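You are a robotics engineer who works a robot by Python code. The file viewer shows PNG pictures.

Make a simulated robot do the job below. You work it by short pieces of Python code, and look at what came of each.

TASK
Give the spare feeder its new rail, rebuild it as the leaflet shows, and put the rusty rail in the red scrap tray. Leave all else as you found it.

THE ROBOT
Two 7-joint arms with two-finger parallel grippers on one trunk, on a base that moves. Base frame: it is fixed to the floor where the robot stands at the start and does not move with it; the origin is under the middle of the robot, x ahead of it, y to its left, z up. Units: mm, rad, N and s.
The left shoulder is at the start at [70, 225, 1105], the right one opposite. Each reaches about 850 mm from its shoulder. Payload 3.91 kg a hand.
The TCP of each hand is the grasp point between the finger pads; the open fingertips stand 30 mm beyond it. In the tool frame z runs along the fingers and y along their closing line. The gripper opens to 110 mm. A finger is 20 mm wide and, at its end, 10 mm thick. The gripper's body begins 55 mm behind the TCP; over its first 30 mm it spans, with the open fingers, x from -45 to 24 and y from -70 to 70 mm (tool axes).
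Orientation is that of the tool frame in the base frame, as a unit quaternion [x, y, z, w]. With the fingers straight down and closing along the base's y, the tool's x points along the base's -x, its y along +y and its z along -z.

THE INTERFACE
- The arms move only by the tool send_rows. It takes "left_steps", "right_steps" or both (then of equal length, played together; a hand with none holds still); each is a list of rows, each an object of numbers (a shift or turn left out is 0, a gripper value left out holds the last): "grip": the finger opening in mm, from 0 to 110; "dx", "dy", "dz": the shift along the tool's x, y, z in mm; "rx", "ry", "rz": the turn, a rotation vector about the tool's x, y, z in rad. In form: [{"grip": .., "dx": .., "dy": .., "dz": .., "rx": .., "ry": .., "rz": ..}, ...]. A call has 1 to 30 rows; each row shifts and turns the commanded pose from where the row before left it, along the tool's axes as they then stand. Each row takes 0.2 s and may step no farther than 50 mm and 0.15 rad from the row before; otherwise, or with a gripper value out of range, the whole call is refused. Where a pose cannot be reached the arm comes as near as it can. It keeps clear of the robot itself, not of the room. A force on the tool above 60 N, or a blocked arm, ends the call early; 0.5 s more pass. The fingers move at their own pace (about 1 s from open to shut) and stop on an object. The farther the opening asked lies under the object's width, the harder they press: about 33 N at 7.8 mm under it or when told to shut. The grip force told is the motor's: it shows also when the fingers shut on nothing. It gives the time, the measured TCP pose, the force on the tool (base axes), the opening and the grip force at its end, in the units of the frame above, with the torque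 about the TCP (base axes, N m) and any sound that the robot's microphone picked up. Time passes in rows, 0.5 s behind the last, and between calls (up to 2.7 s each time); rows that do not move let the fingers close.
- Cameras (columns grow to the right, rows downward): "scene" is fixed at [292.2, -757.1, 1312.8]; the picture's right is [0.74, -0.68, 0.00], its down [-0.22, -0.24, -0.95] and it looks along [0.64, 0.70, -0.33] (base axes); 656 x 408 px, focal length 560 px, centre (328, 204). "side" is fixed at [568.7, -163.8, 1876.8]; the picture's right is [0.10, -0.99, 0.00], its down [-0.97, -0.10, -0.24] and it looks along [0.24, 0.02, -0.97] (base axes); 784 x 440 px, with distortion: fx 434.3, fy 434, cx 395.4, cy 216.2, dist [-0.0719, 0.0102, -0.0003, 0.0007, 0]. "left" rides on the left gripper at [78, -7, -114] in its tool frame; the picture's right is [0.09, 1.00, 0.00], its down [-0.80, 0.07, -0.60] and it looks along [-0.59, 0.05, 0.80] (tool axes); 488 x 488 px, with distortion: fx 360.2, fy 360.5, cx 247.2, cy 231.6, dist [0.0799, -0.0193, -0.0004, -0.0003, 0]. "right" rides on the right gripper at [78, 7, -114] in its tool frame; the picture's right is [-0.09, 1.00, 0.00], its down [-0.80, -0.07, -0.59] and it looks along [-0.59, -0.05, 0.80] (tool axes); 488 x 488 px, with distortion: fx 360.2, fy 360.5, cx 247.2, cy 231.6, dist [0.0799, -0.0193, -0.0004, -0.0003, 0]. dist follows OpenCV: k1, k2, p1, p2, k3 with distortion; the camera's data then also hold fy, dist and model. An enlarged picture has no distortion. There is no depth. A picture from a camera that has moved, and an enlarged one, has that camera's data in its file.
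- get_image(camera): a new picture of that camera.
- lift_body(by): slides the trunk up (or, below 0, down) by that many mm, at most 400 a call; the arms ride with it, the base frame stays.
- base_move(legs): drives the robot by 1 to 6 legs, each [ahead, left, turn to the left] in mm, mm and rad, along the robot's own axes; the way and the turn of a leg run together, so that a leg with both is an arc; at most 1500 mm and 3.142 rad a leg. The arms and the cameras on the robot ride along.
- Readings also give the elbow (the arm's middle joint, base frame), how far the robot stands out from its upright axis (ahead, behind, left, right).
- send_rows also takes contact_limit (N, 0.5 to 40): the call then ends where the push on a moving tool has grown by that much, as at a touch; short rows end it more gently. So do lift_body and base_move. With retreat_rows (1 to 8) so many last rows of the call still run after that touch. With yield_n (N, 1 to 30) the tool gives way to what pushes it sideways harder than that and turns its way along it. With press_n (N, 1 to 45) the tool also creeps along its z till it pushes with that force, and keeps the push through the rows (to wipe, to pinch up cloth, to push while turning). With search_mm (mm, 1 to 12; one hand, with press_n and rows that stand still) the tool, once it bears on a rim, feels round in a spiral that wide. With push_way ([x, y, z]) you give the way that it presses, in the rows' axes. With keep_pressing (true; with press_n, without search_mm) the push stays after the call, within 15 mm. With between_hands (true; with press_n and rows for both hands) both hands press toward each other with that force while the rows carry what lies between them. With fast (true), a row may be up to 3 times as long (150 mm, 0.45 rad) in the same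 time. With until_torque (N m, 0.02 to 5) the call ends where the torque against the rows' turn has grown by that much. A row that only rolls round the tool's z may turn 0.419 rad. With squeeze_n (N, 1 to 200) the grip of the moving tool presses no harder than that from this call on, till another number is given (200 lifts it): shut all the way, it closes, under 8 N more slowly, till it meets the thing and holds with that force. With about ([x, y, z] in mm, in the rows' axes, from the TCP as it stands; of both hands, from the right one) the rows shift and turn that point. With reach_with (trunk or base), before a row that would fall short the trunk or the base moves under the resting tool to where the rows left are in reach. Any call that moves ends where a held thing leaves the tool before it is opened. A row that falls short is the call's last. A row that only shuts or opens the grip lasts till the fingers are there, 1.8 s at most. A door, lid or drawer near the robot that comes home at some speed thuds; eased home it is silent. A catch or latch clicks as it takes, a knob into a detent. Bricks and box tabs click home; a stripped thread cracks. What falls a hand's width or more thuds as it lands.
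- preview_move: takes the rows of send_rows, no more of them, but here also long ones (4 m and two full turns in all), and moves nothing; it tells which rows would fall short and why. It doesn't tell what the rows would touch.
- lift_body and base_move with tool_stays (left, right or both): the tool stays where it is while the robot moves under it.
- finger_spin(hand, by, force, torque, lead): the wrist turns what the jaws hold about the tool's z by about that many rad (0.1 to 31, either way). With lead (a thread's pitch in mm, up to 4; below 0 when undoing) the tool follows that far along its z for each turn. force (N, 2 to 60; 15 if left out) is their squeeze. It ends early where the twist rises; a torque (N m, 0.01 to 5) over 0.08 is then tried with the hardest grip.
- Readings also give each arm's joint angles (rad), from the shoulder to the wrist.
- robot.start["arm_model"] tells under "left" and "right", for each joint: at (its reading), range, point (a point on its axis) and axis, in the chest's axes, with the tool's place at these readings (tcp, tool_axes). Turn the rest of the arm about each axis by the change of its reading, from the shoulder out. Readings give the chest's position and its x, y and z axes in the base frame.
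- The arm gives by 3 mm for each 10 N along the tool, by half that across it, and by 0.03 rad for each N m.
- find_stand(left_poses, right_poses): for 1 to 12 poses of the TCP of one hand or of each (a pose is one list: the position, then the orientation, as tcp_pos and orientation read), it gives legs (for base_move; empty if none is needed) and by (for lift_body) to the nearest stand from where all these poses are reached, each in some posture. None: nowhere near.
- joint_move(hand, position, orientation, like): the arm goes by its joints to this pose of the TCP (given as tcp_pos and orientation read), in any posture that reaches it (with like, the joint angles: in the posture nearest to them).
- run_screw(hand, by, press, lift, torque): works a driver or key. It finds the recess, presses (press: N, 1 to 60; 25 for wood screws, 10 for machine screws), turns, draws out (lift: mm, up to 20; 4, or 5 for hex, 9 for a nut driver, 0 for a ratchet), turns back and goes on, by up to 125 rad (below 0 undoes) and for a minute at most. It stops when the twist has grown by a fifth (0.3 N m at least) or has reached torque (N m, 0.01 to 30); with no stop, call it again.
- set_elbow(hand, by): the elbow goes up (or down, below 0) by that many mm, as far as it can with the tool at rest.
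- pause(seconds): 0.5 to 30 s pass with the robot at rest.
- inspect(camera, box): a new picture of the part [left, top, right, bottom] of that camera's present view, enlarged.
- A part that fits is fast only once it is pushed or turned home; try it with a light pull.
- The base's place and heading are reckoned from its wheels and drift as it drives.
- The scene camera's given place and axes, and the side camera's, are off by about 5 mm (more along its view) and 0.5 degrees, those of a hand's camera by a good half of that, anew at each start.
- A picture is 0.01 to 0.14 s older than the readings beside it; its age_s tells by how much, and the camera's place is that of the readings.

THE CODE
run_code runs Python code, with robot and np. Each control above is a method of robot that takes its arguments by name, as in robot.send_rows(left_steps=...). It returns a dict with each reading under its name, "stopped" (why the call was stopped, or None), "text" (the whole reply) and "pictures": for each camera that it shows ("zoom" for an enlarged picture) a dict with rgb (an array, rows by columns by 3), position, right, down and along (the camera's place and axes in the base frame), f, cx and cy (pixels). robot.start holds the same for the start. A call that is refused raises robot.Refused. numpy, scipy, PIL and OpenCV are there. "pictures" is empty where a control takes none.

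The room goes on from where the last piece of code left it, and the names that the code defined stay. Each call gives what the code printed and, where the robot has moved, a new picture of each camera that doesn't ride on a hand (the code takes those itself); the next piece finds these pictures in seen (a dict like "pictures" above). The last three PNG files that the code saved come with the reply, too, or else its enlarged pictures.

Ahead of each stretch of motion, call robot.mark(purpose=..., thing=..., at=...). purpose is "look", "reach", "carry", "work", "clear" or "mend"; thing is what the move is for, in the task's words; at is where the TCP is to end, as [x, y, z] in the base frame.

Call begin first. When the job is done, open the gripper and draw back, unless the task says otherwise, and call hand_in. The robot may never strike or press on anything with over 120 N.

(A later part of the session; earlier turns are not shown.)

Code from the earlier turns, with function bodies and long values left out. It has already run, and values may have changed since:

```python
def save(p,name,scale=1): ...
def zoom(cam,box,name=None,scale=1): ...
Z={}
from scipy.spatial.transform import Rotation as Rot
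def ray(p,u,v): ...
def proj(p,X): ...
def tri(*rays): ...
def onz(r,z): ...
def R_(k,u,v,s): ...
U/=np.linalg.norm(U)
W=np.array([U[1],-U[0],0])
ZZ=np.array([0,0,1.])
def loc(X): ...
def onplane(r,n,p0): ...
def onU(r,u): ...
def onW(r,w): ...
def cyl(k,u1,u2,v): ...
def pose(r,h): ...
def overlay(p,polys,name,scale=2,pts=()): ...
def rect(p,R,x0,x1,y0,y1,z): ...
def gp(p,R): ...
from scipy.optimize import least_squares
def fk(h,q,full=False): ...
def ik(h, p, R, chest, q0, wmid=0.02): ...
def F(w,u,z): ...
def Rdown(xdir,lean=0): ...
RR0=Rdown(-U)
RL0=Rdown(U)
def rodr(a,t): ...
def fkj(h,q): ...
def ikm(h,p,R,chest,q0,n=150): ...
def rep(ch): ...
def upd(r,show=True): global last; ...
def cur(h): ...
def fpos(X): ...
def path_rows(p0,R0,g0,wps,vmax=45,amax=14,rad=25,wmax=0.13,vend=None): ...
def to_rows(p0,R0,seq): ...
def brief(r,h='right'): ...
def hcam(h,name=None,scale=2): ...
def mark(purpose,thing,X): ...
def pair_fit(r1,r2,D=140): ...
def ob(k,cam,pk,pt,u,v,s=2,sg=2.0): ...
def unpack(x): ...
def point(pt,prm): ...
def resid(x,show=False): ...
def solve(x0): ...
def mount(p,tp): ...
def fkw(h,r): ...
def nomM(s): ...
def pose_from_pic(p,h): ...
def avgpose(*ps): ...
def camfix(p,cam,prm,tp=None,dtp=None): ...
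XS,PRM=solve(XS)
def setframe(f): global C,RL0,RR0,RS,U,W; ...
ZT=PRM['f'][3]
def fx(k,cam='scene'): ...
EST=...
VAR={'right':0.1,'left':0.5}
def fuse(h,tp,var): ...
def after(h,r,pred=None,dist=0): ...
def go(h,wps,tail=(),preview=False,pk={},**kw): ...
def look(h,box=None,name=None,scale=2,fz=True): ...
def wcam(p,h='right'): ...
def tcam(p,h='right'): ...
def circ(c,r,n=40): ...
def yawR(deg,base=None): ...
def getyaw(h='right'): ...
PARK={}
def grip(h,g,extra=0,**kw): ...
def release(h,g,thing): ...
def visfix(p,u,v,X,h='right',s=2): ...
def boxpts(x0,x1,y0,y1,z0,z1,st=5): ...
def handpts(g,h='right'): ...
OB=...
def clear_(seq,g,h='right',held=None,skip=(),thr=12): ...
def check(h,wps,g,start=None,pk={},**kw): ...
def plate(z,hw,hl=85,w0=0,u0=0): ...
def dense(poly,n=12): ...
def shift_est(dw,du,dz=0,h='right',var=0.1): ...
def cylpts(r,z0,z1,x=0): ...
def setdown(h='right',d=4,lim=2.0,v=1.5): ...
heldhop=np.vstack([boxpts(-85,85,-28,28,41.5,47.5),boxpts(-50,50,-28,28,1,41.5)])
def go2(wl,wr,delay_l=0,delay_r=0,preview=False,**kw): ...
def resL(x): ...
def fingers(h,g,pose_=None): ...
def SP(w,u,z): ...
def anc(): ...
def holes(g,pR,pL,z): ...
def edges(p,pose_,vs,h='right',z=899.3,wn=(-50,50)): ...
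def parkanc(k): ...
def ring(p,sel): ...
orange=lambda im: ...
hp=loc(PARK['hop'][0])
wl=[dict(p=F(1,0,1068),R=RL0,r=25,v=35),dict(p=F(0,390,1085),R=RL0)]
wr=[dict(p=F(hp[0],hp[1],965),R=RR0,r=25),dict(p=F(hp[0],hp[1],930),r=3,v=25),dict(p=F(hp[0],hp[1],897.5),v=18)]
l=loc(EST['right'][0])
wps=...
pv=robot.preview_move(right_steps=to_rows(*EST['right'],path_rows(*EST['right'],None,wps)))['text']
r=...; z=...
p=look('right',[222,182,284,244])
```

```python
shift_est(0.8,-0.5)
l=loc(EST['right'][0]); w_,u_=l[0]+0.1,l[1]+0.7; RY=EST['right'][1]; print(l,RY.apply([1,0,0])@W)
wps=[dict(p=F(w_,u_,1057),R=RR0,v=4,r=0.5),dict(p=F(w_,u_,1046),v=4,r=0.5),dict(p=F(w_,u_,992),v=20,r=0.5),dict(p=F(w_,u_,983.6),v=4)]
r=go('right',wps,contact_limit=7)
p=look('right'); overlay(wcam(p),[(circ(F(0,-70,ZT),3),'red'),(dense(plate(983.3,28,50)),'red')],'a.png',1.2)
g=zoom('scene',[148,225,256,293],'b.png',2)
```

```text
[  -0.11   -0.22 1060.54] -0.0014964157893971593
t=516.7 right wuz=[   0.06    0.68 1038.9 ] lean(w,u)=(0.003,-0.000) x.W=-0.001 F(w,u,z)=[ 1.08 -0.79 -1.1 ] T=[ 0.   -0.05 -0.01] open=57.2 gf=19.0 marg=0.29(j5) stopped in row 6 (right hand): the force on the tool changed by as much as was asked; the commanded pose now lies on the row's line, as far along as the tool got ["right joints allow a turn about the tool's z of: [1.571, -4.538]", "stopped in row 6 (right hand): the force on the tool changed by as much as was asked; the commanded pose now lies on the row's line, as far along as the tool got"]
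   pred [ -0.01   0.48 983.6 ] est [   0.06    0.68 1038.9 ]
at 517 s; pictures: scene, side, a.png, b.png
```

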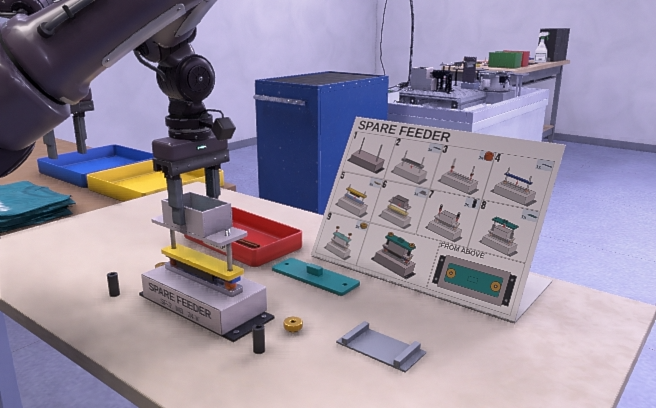

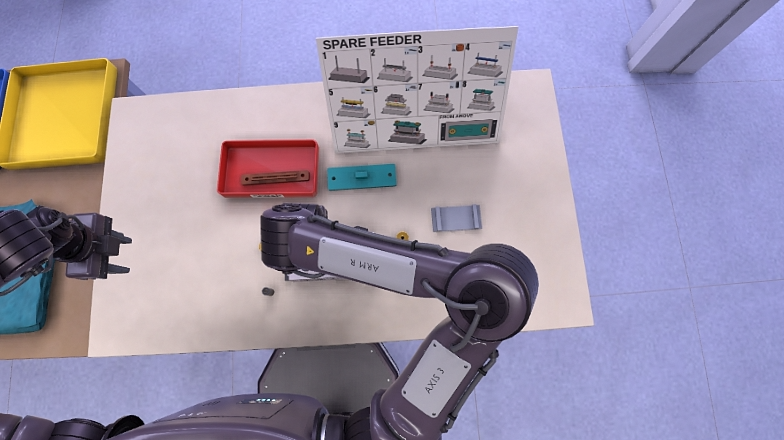

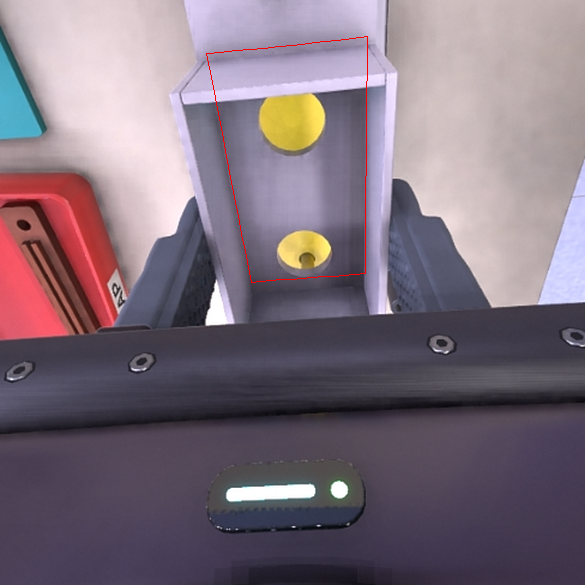

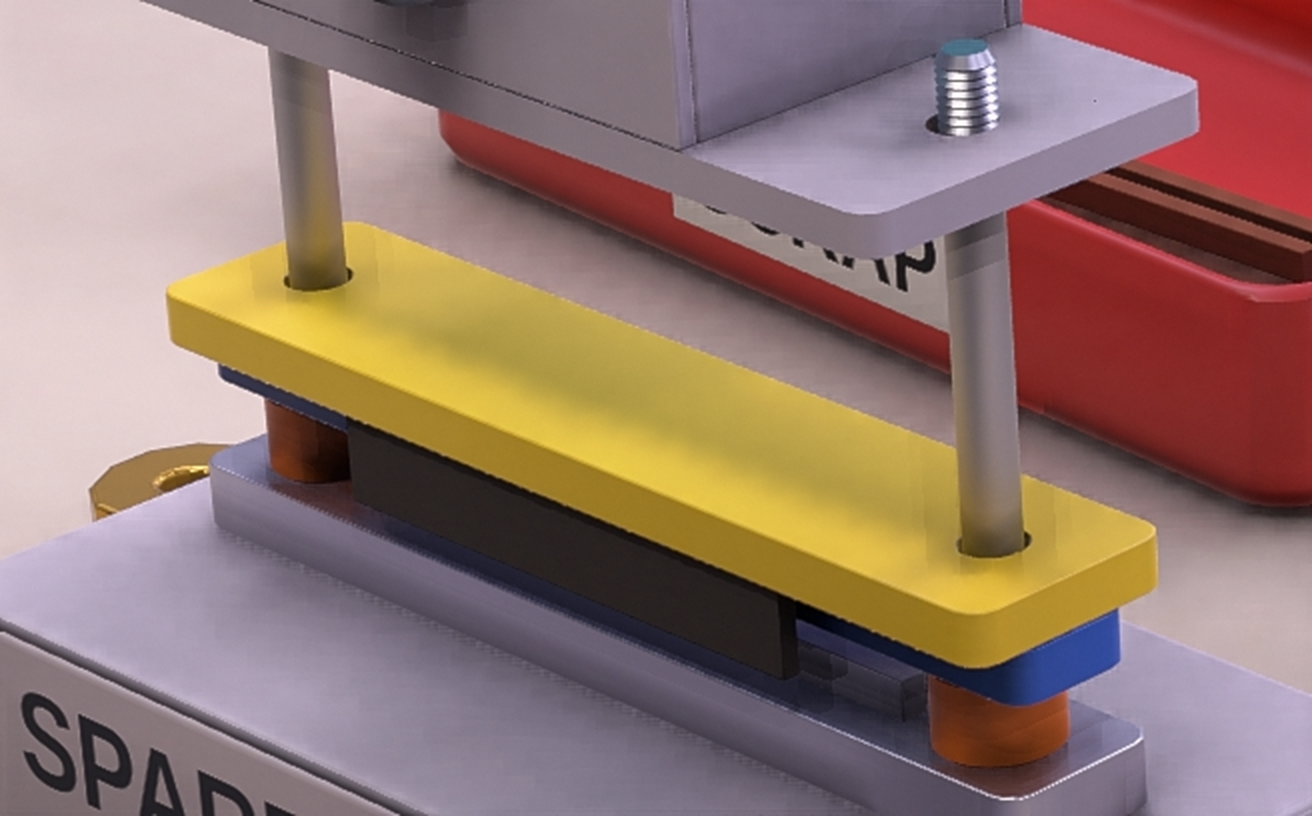

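```python
l=loc(EST['right'][0]); w_,u_=l[0]+0.5,l[1]-0.45; RY=EST['right'][1]
RY=RY*Rot.from_rotvec(0.5*(RY.inv()*RR0).as_rotvec())
wps=[dict(p=F(w_,u_,l[2]+0.3),R=RY,v=2,r=0.1),dict(p=F(w_,u_,1034),v=4,r=0.5),dict(p=F(w_,u_,992),v=20,r=0.5),dict(p=F(w_,u_,983.8),v=4)]
r=go('right',wps,contact_limit=7)
p=look('right'); overlay(wcam(p),[(circ(F(0,-70,ZT),3),'red'),(dense(plate(983.3,28,50)),'red')],'a.png',1.2)
g=zoom('scene',[148,225,256,293],'b.png',2)
```

```text
t=518.0 right wuz=[  -0.33    1.96 1036.7 ] lean(w,u)=(0.003,0.003) x.W=-0.003 F(w,u,z)=[-0.14  1.55 -1.6 ] T=[ 0.09 -0.06 -0.05] open=57.2 gf=19.6 marg=0.30(j5) stopped in row 3 (right hand): the force on the tool changed by as much as was asked; the commanded pose now lies on the row's line, as far along as the tool got ["right joints allow a turn about the tool's z of: [1.571, -4.538]", "stopped in row 3 (right hand): the force on the tool changed by as much as was asked; the commanded pose now lies on the row's line, as far along as the tool got"]
   pred [  0.39  -0.02 983.8 ] est [  -0.33    1.96 1036.7 ]
at 518 s; pictures: scene, side, a.png, b.png
```

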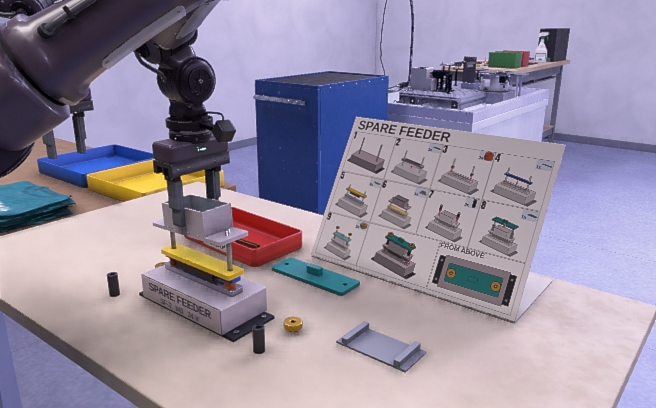

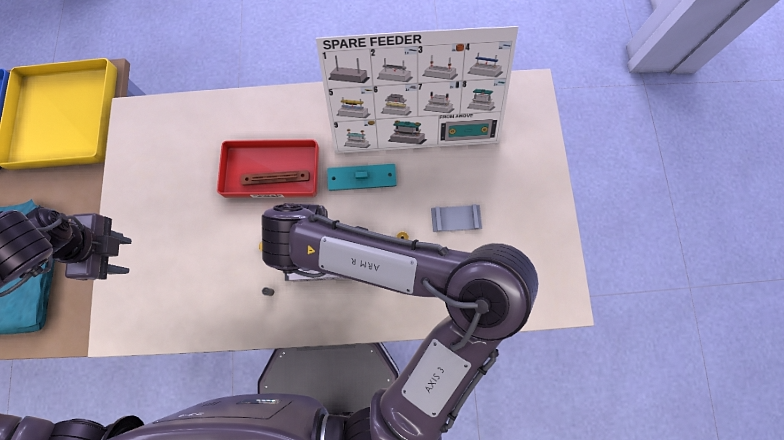

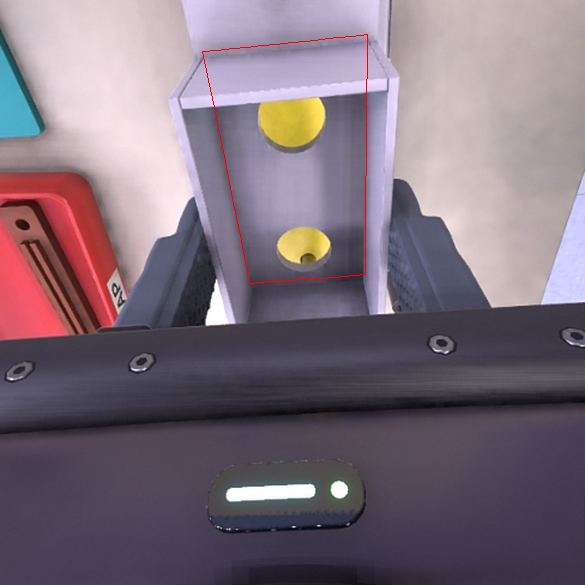

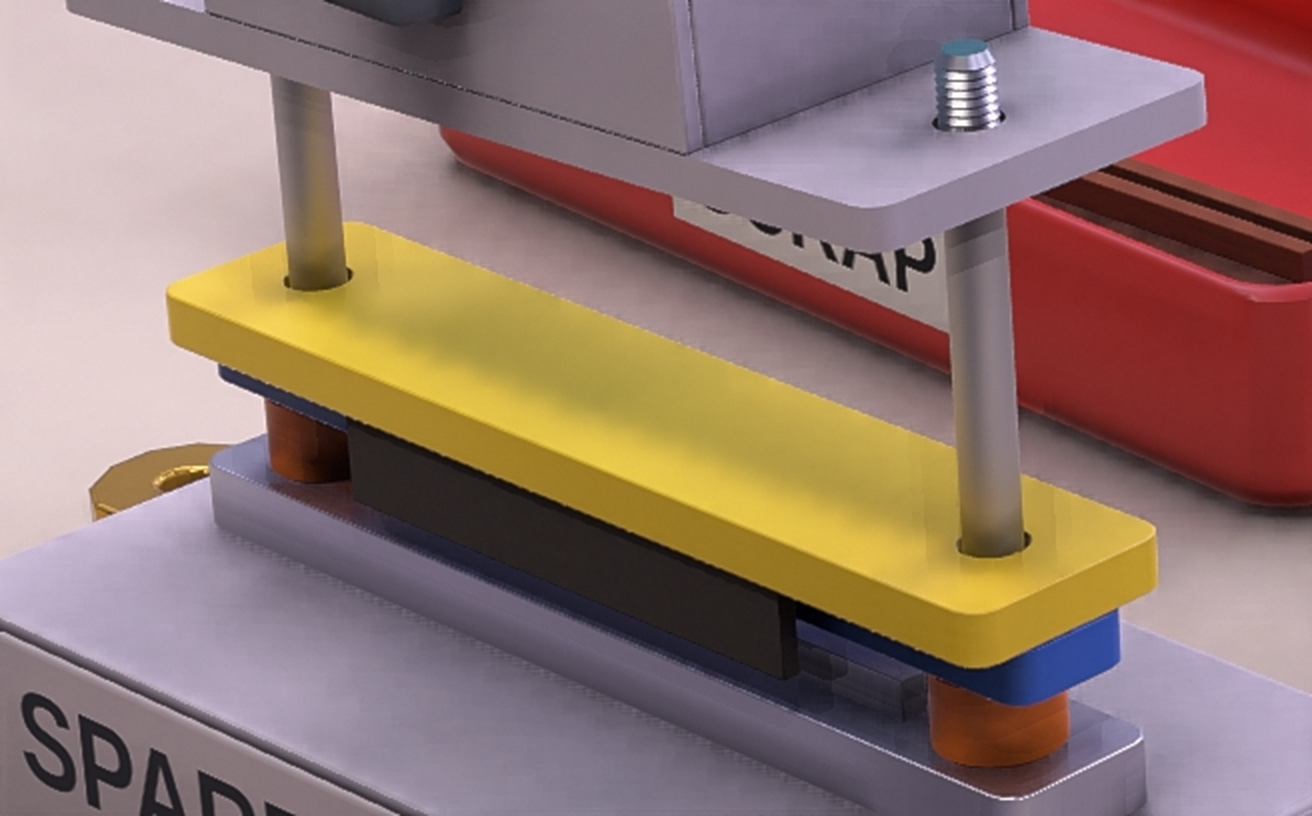

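```python
p=look('right',[135,0,345,280],'a.png',2); Z['hop7']=p
p=look('right',[222,182,284,244]); Z['hop8']=p
overlay(wcam(p),[(circ(F(0,70,937),4.7),'red'),([F(-4,70,937),F(-4,70,1000)],'cyan'),([F(4,70,937),F(4,70,1000)],'cyan')],'c.png',2)
g=zoom('scene',[148,188,256,256],'b.png',2); Z['hopG3']=g
print(loc(EST['right'][0]))
```

```text
[  -0.49    1.36 1035.92]
at 518 s; pictures: a.png, c.png, b.png
```

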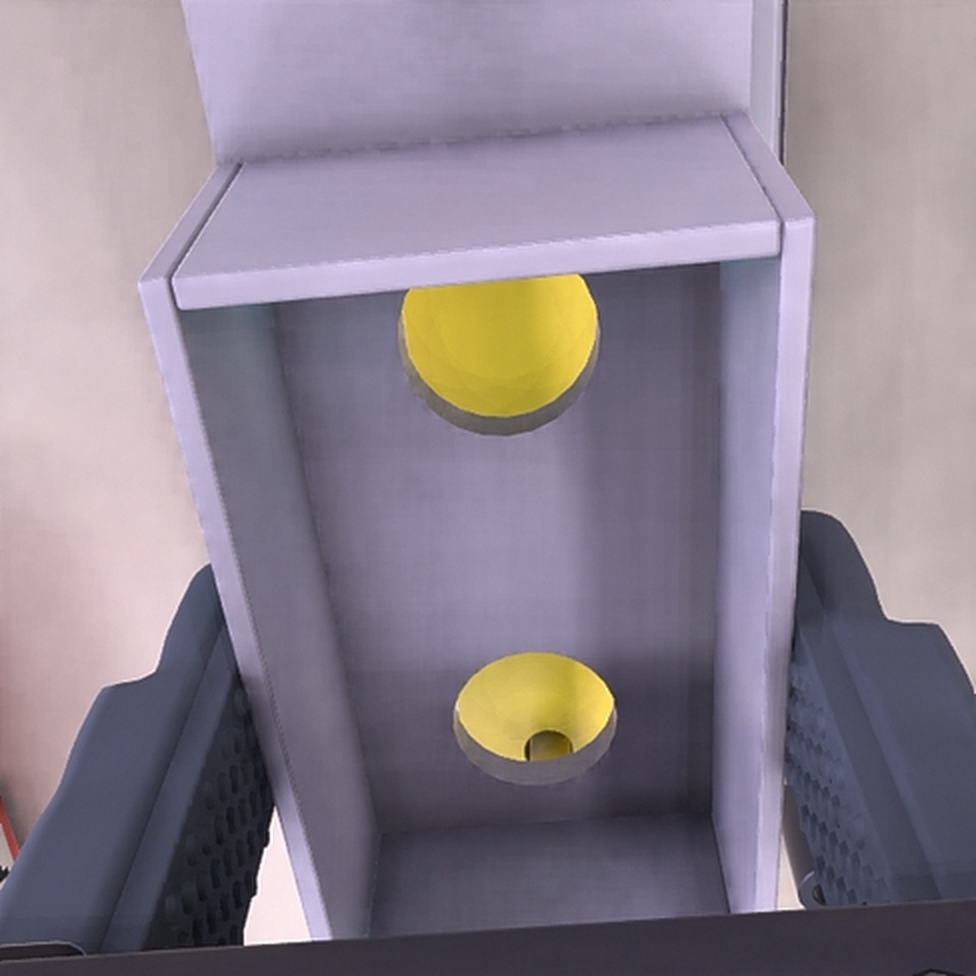

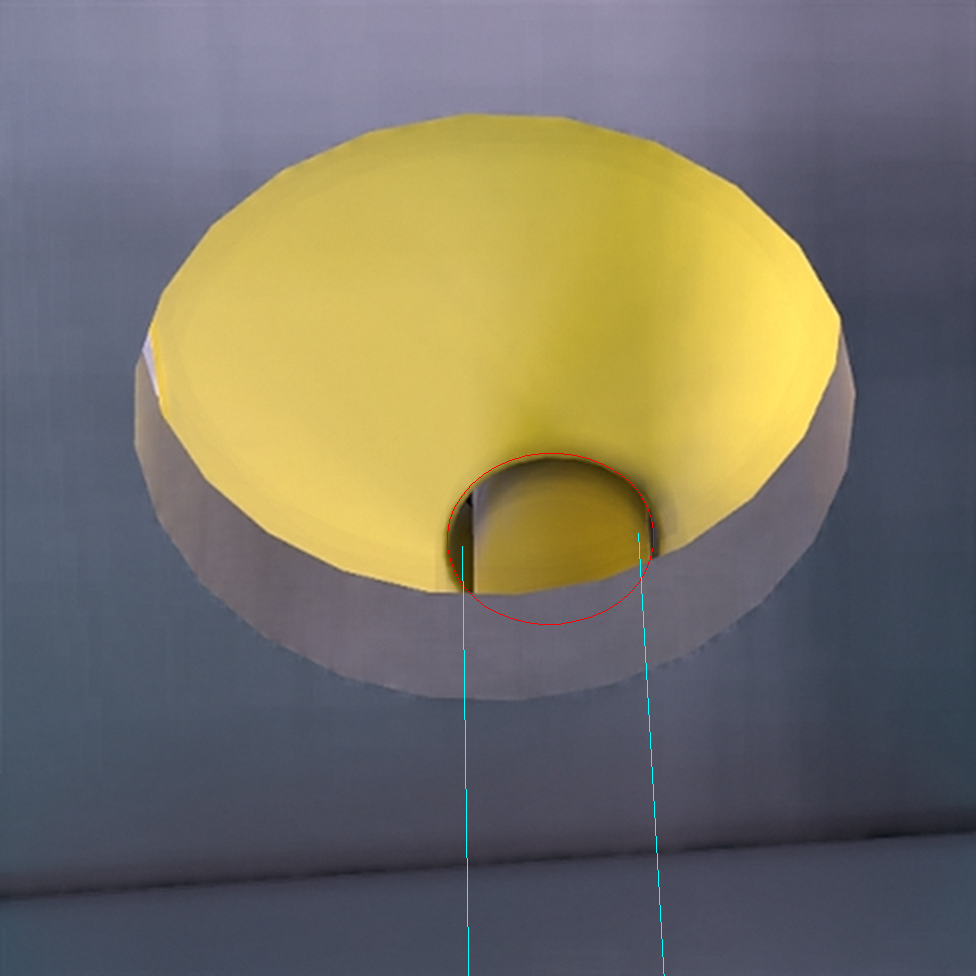

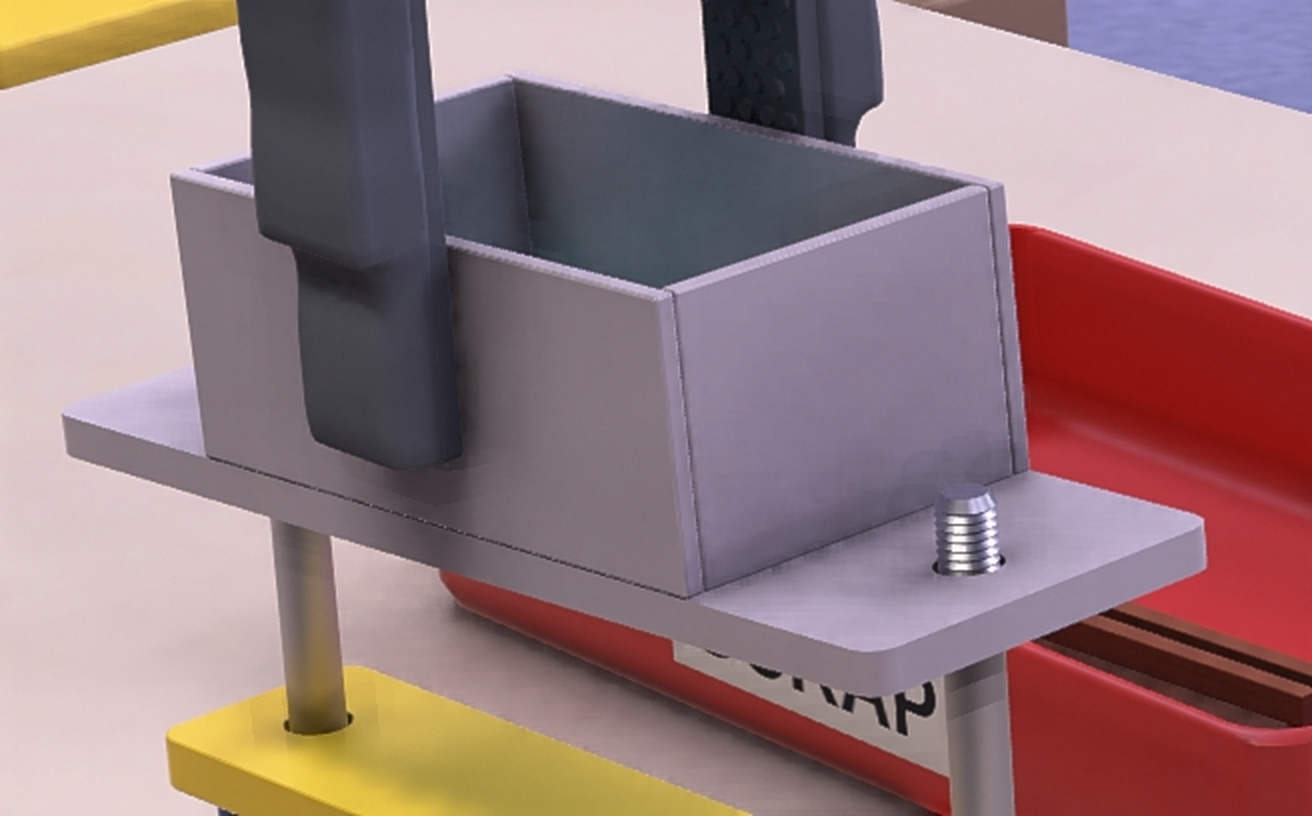

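```python
tp=EST['right']
def hopfit(x,show=False):
    d=x[6:12]; hw,hl,hh,fo=x[12:16]; R=Rot.from_rotvec(x[3:6])
    def H(w,u,z):
        a=x[:3]+R.apply([w,u,z]); return F(*a)
    res=[]; g=fx('hopG3')
    for (w,u,z),px in [((-hw,hl,hh),(170,176)),((-hw,-hl,hh),(659,299)),((hw,-hl,hh),(1003,185)),((hw,hl,hh),(511,75)),((-hw,hl,0),(207,457)),((-hw,-hl,0),(690,597)),((hw,-hl,0),(1028,471)),((0,-70,0),(968.5,564))]:
        res+=list((proj(g,H(w,u,z))*2-px)/1.8)
    q=camfix(Z['hop7'],'right',PRM,tp,d)
    for (w,u,z),px in [((hw,-hl,hh),(139,281)),((-hw,-hl,hh),(814,217)),((hw,-hl,0),(217,164)),((-hw,-hl,0),(749,112)),((0,-fo,0),(499.5,333)),((0,fo,0),(535,720))]:
        res+=list((proj(q,H(w,u,z))*2-px)/2.5)
    q=camfix(Z['hop8'],'right',PRM,tp,d); res+=list((proj(q,F(0,70,937))*2-[560.5,541])/[3,7])
    Rt=Rot.from_rotvec(d[3:])*tp[1]; res+=list((proj(g,tp[0]+d[:3]+Rt.apply([9.3,29.3,30]))*2-[462,456])/3)
    res+=list(d/[.6,.6,.6,.002,.002,.002])+list((x[12:16]-[29,50,40,28])/.4)
    if show: print('holes',x[:3]+R.apply([0,-70,-6]),x[:3]+R.apply([0,70,-6]))
    return np.array(res)
s=least_squares(hopfit,np.r_[0,0,994,0,0,0,np.zeros(6),29,50,40,28],x_scale='jac'); hopfit(s.x,True); print(s.cost*2,s.fun.round(1))
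with np.printoptions(precision=4): print(s.x, np.sqrt(np.diag(np.linalg.inv(s.jac.T@s.jac))))
print(loc(tp[0]+s.x[6:9])); HF=s.x
```

```text
holes [ -0.27 -70.77 991.05] [ -0.13  69.06 984.15]
19.90530907145993 [-0.2  0.1 -0.6 -0.5 -0.4 -0.6  1.8 -0.1 -0.9  0.7 -0.2  0.8 -0.   0.2  0.5 -0.8 -0.1 -0.3 -0.3 -0.6  1.2 -0.2 -1.3 -0.6 -0.1  1.3  0.8  1.1 -0.3
 -0.1  0.6 -0.3  0.7  0.1 -0.7  0.7 -0.1  0.3 -1.2 -0.5 -1.   0.7]
[ -0.1883  -0.56   993.5949  -0.0493   0.0014  -0.001    0.3939   0.0879  -0.4001   0.0014  -0.0003   0.0005  28.5249  49.7992  39.6162  28.2982] [0.232  0.295  0.1893 0.002  0.0027 0.0023 0.1772 0.318  0.3048 0.0017 0.0017 0.0016 0.0892 0.1659 0.1563 0.2173]
[  -0.09    1.38 1035.52]
at 518 s; pictures: none, as the robot has not moved
```

```python
EST['right']=(tp[0]+HF[6:9],Rot.from_rotvec(HF[9:12])*tp[1]); VAR['right']=0.1
RF=Rot.from_matrix(np.c_[W,U,ZZ])
Th=(F(*HF[:3]),RF*Rot.from_rotvec(HF[3:6])); Tt=EST['right']
relp=Th[1].inv().apply(Tt[0]-Th[0]); relR=Th[1].inv()*Tt[1]
def toolfor(w,u,z,rv=(0,0,0)):
    R=RF*Rot.from_rotvec(rv); return dict(p=F(w,u,z)+R.apply(relp),R=R*relR)
a=toolfor(0,0.2,HF[2]+0.2,HF[3:6]); b=toolfor(0,0.1,HF[2]-1.6,HF[3:6]*0.55); c=toolfor(0,0,989)
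seq=[(a['p'],a['R'],None)]*2+[(b['p'],b['R'],None),(c['p'],c['R'],None)]
for z in (985,978,965,952,947,944,942.2): t=toolfor(0,0,z); seq.append((t['p'],t['R'],None))
mark('mend','hopper',seq[-1][0])
rows=to_rows(*EST['right'],seq); r=robot.send_rows(right_steps=rows,contact_limit=5); after('right',r,seq[-1][:2],50)
p=look('right'); overlay(wcam(p),[(circ(F(0,-70,ZT),3),'red'),(dense(plate(983.3,28,50)),'red')],'a.png',1.2)
g=zoom('scene',[148,215,256,283],'b.png',2)
```

```text
t=521.1 right wuz=[ -0.71  -0.82 984.6 ] lean(w,u)=(-0.001,0.051) x.W=0.001 F(w,u,z)=[0.43 1.35 2.9 ] T=[ 0.06 -0.05  0.04] open=57.2 gf=18.7 marg=0.38(j5)  ["right joints allow a turn about the tool's z of: [1.571, -4.538]"]
   pred [  0.04  -0.13 984.17] est [ -0.12  -0.28 984.26]
at 521 s; pictures: scene, side, a.png, b.png
```

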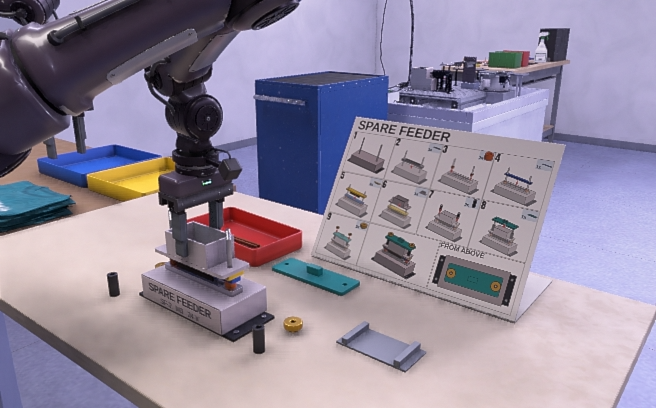

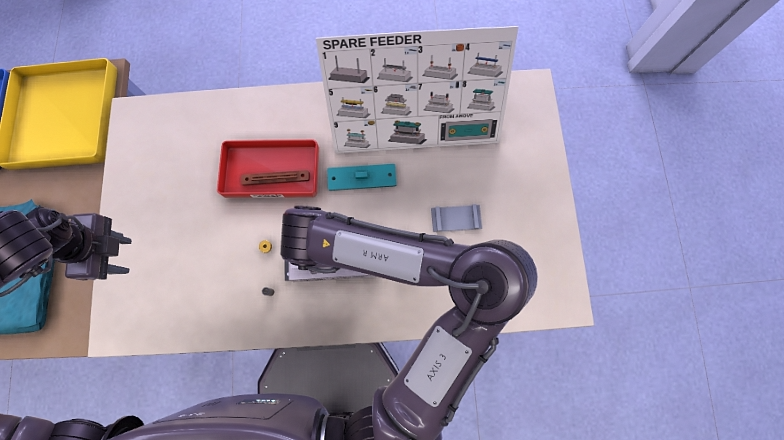

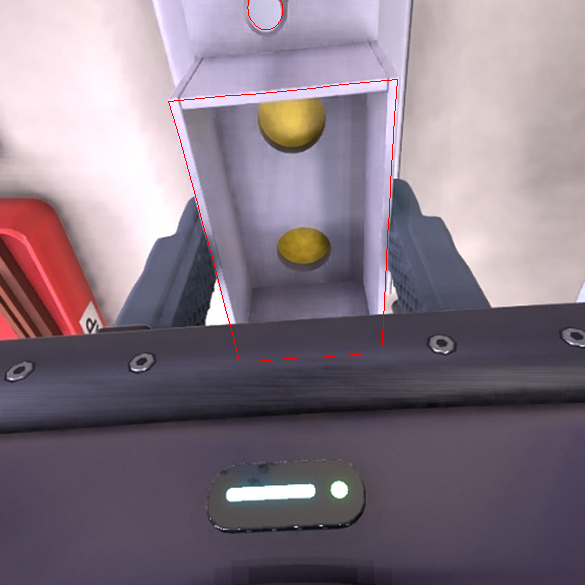

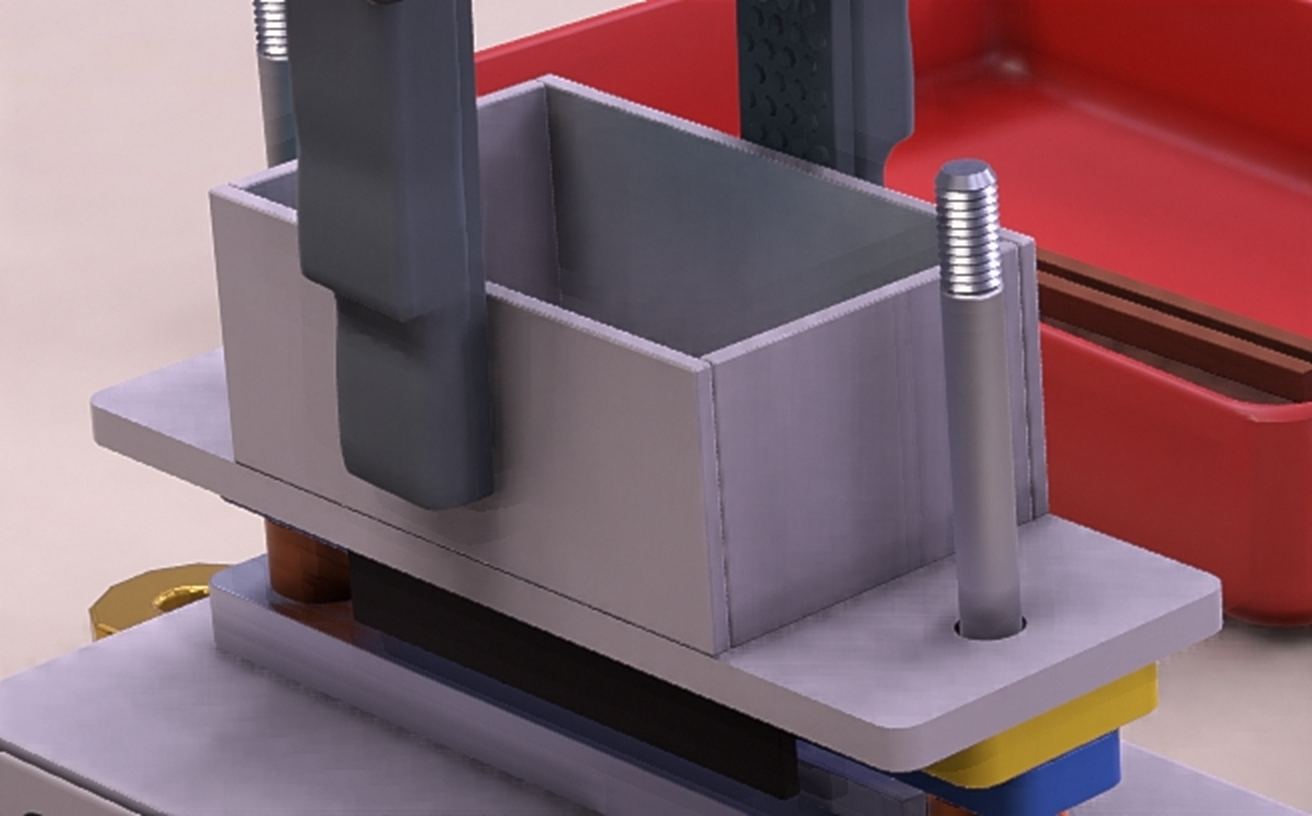

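```python
release('right',72,'hopper')
OB['hopf']=(-29,29,-85,85,937,943);OB['hop']=(-29,29,-50,50,943,983.5)
a=loc(PARK['slL'][0]); print(a)
wps=[dict(p=F(0,0,1060),R=RR0,r=22,v=35),dict(p=F(-45,60,1062),r=25),dict(p=F(a[0],a[1],1010),R=RR0,r=40,g=32),dict(p=F(a[0],a[1],935),r=3,v=30),dict(p=F(a[0],a[1],897.3),v=18)]
check('right',wps,72,thr=18)
pv=robot.preview_move(right_steps=to_rows(*EST['right'],path_rows(*EST['right'],None,wps)))['text']; print(pv)
```

```text
t=522.0 right wuz=[ -1.05  -1.06 983.7 ] lean(w,u)=(-0.003,0.047) x.W=0.001 F(w,u,z)=[-0.44 -0.23 -0.2 ] T=[-0.01  0.    0.  ] open=72.0 gf=0.1 marg=0.38(j5)  ["right joints allow a turn about the tool's z of: [1.571, -4.538]"]
   pred [ -0.18  -0.52 984.34] est [ -0.34  -0.62 984.22]
[-69.65 154.62 897.3 ]
13 rows
close: {'fin-hopf': (np.float64(17.5), [0, 0, 989]), 'fin-hop': (np.float64(6.7), [0, 0, 989]), 'fin-slLp': (np.float64(6.7), [-69, 154, 915]), 'fin-table': (np.float64(17.0), [-69, 154, 897])}
every row is in reach
at 522 s; pictures: scene, side
```

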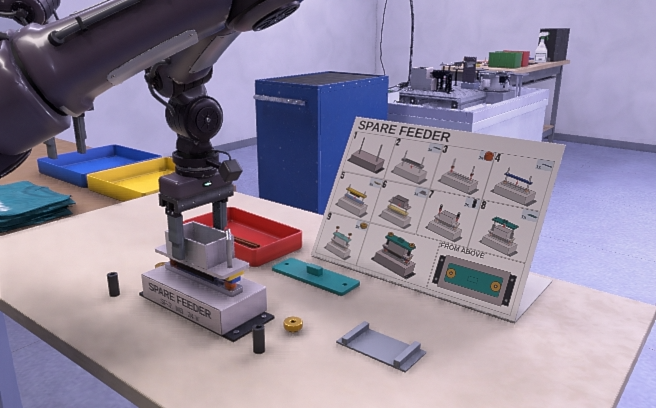

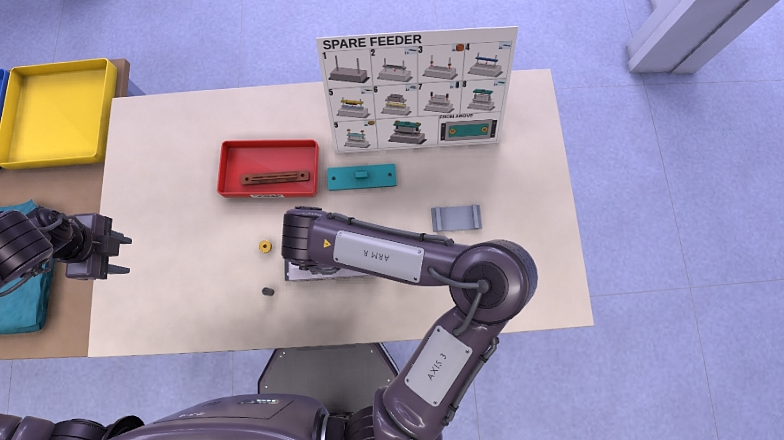

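```python
mark('reach','left black sleeve',wps[-1]['p'])
r=go('right',wps)
p=look('right',[160,130,340,290]); Z['slL3']=p
overlay(wcam(p),[(circ(F(a[0],a[1],890.2),8.8),'red'),(circ(F(a[0],a[1],890.2),5),'red'),(circ(F(a[0],a[1],850),8.8),'red')],'a.png',2)
```

```text
t=524.9 right wuz=[-68.81 153.42 897.1 ] lean(w,u)=(-0.000,-0.003) x.W=0.001 F(w,u,z)=[ 0.15 -0.33  0.  ] T=[0.   0.02 0.02] open=32.5 gf=0.1 marg=0.41(j2)  ["right joints allow a turn about the tool's z of: [1.222, -2.793]"]
   pred [-69.65 154.62 897.3 ] est [-69.14 153.9  897.18]
at 525 s; pictures: scene, side, a.png
```

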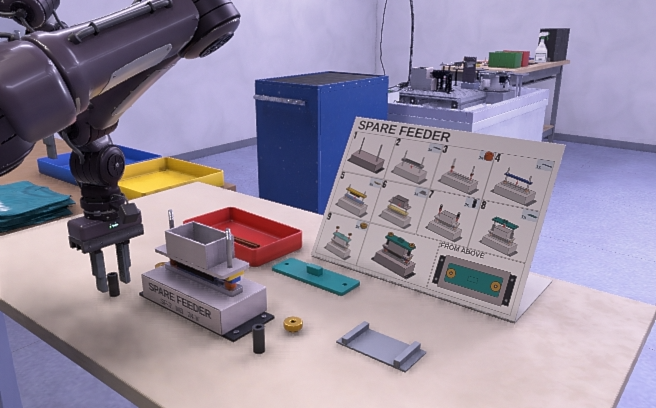

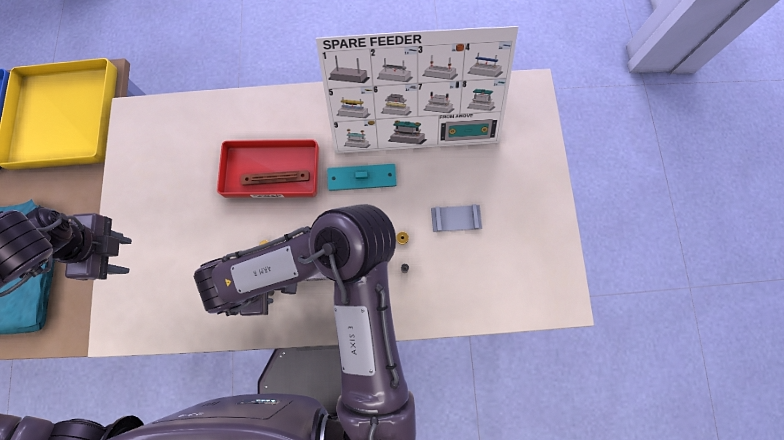

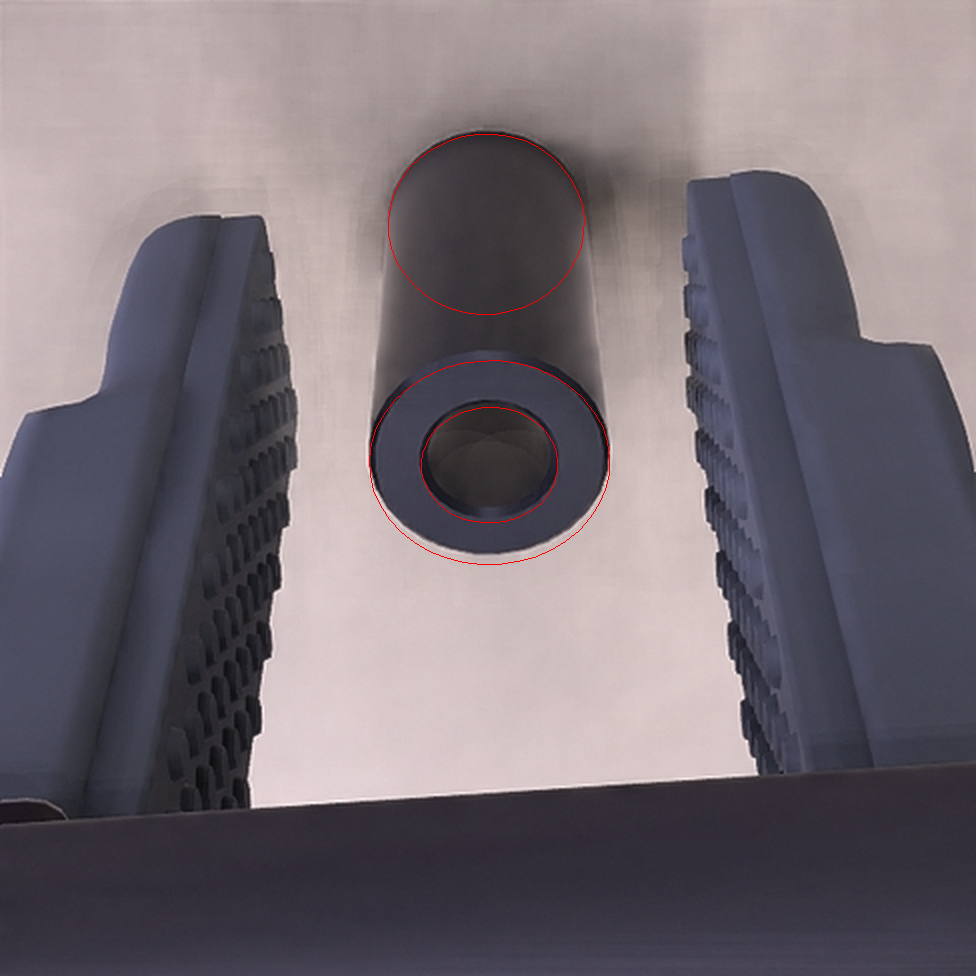

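```python
r=grip('right',0,extra=1,squeeze_n=25); l=loc(EST['right'][0])
wps=[dict(p=F(l[0],l[1],940),R=RR0,v=25,r=15),dict(p=F(-60,142,1066),r=40),dict(p=F(0,70,1078),r=14),dict(p=F(0,70,1058.6),v=10)]
check('right',wps,18,held=cylpts(9,7,47),skip=('slLp',))
pv=robot.preview_move(right_steps=to_rows(*EST['right'],path_rows(*EST['right'],None,wps)))['text']; print(pv)
def vlines(w,u,z0,z1,rad,q):
    d=F(w,u,z0)-q['position']; d[2]=0; d/=np.linalg.norm(d); s=np.array([d[1],-d[0],0])
    return [[F(w,u,z0)+k*s*rad,F(w,u,z1)+k*s*rad] for k in(1,-1)]
def hover_sleeve(u,box):
    p=look('right',[190,80,310,250]); q=wcam(p); z=EST['right'][0][2]-47.2; print(loc(EST['right'][0]))
    overlay(q,[(x,'cyan') for x in vlines(0,u,943,1005,4,q)]+[(circ(F(0,u,z),8.8),'red'),(circ(F(0,u,z+40),8.8),'red'),(circ(F(0,u,943),4),'cyan'),(dense(plate(982.7,28.5,49.8)),'lime')],'a.png',2)
    g=zoom('scene',box); q=fx(g); overlay(q,[(circ(F(0,u,z),8.8),'red'),(circ(F(0,u,ZT),3),'cyan')],'b.png',2); return p,g
if 'every row' in pv and np.linalg.norm(r['right_wrist_force'])<5 and 16<r['right_gripper_width']<18.5:
    mark('carry','left black sleeve',F(0,70,990))
    r=go('right',wps); OB.pop('slLp')
    Z['slL5'],Z['slLG']=hover_sleeve(70,[140,180,205,230])
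```

```text
t=526.5 right wuz=[-70.64 153.94 896.5 ] lean(w,u)=(-0.005,-0.007) x.W=0.001 F(w,u,z)=[0.17 0.38 1.3 ] T=[ 0.03 -0.01 -0.02] open=16.8 gf=23.4 marg=0.41(j2)  ["right joints allow a turn about the tool's z of: [1.222, -2.793]"]
   pred [-69.44 153.59 896.81] est [-69.8  153.7  896.72]
10 rows
close: {'held-table': (np.float64(5.2), [-69, 153, 902]), 'held-postL': (np.float64(6.1), [0, 70, 1058])}
every row is in reach
t=528.9 right wuz=[   0.26   71.06 1057.2 ] lean(w,u)=(-0.005,-0.004) x.W=-0.001 F(w,u,z)=[ 0.49 -0.08 -0.4 ] T=[ 0.    0.01 -0.06] open=16.8 gf=22.9 marg=0.29(j5)  ["right joints allow a turn about the tool's z of: [1.396, -4.887]"]
   pred [  -0.    70.  1058.6] est [   0.16   70.66 1057.72]
[  -0.53   70.4  1057.41]
at 529 s; pictures: scene, side, a.png, b.png
```

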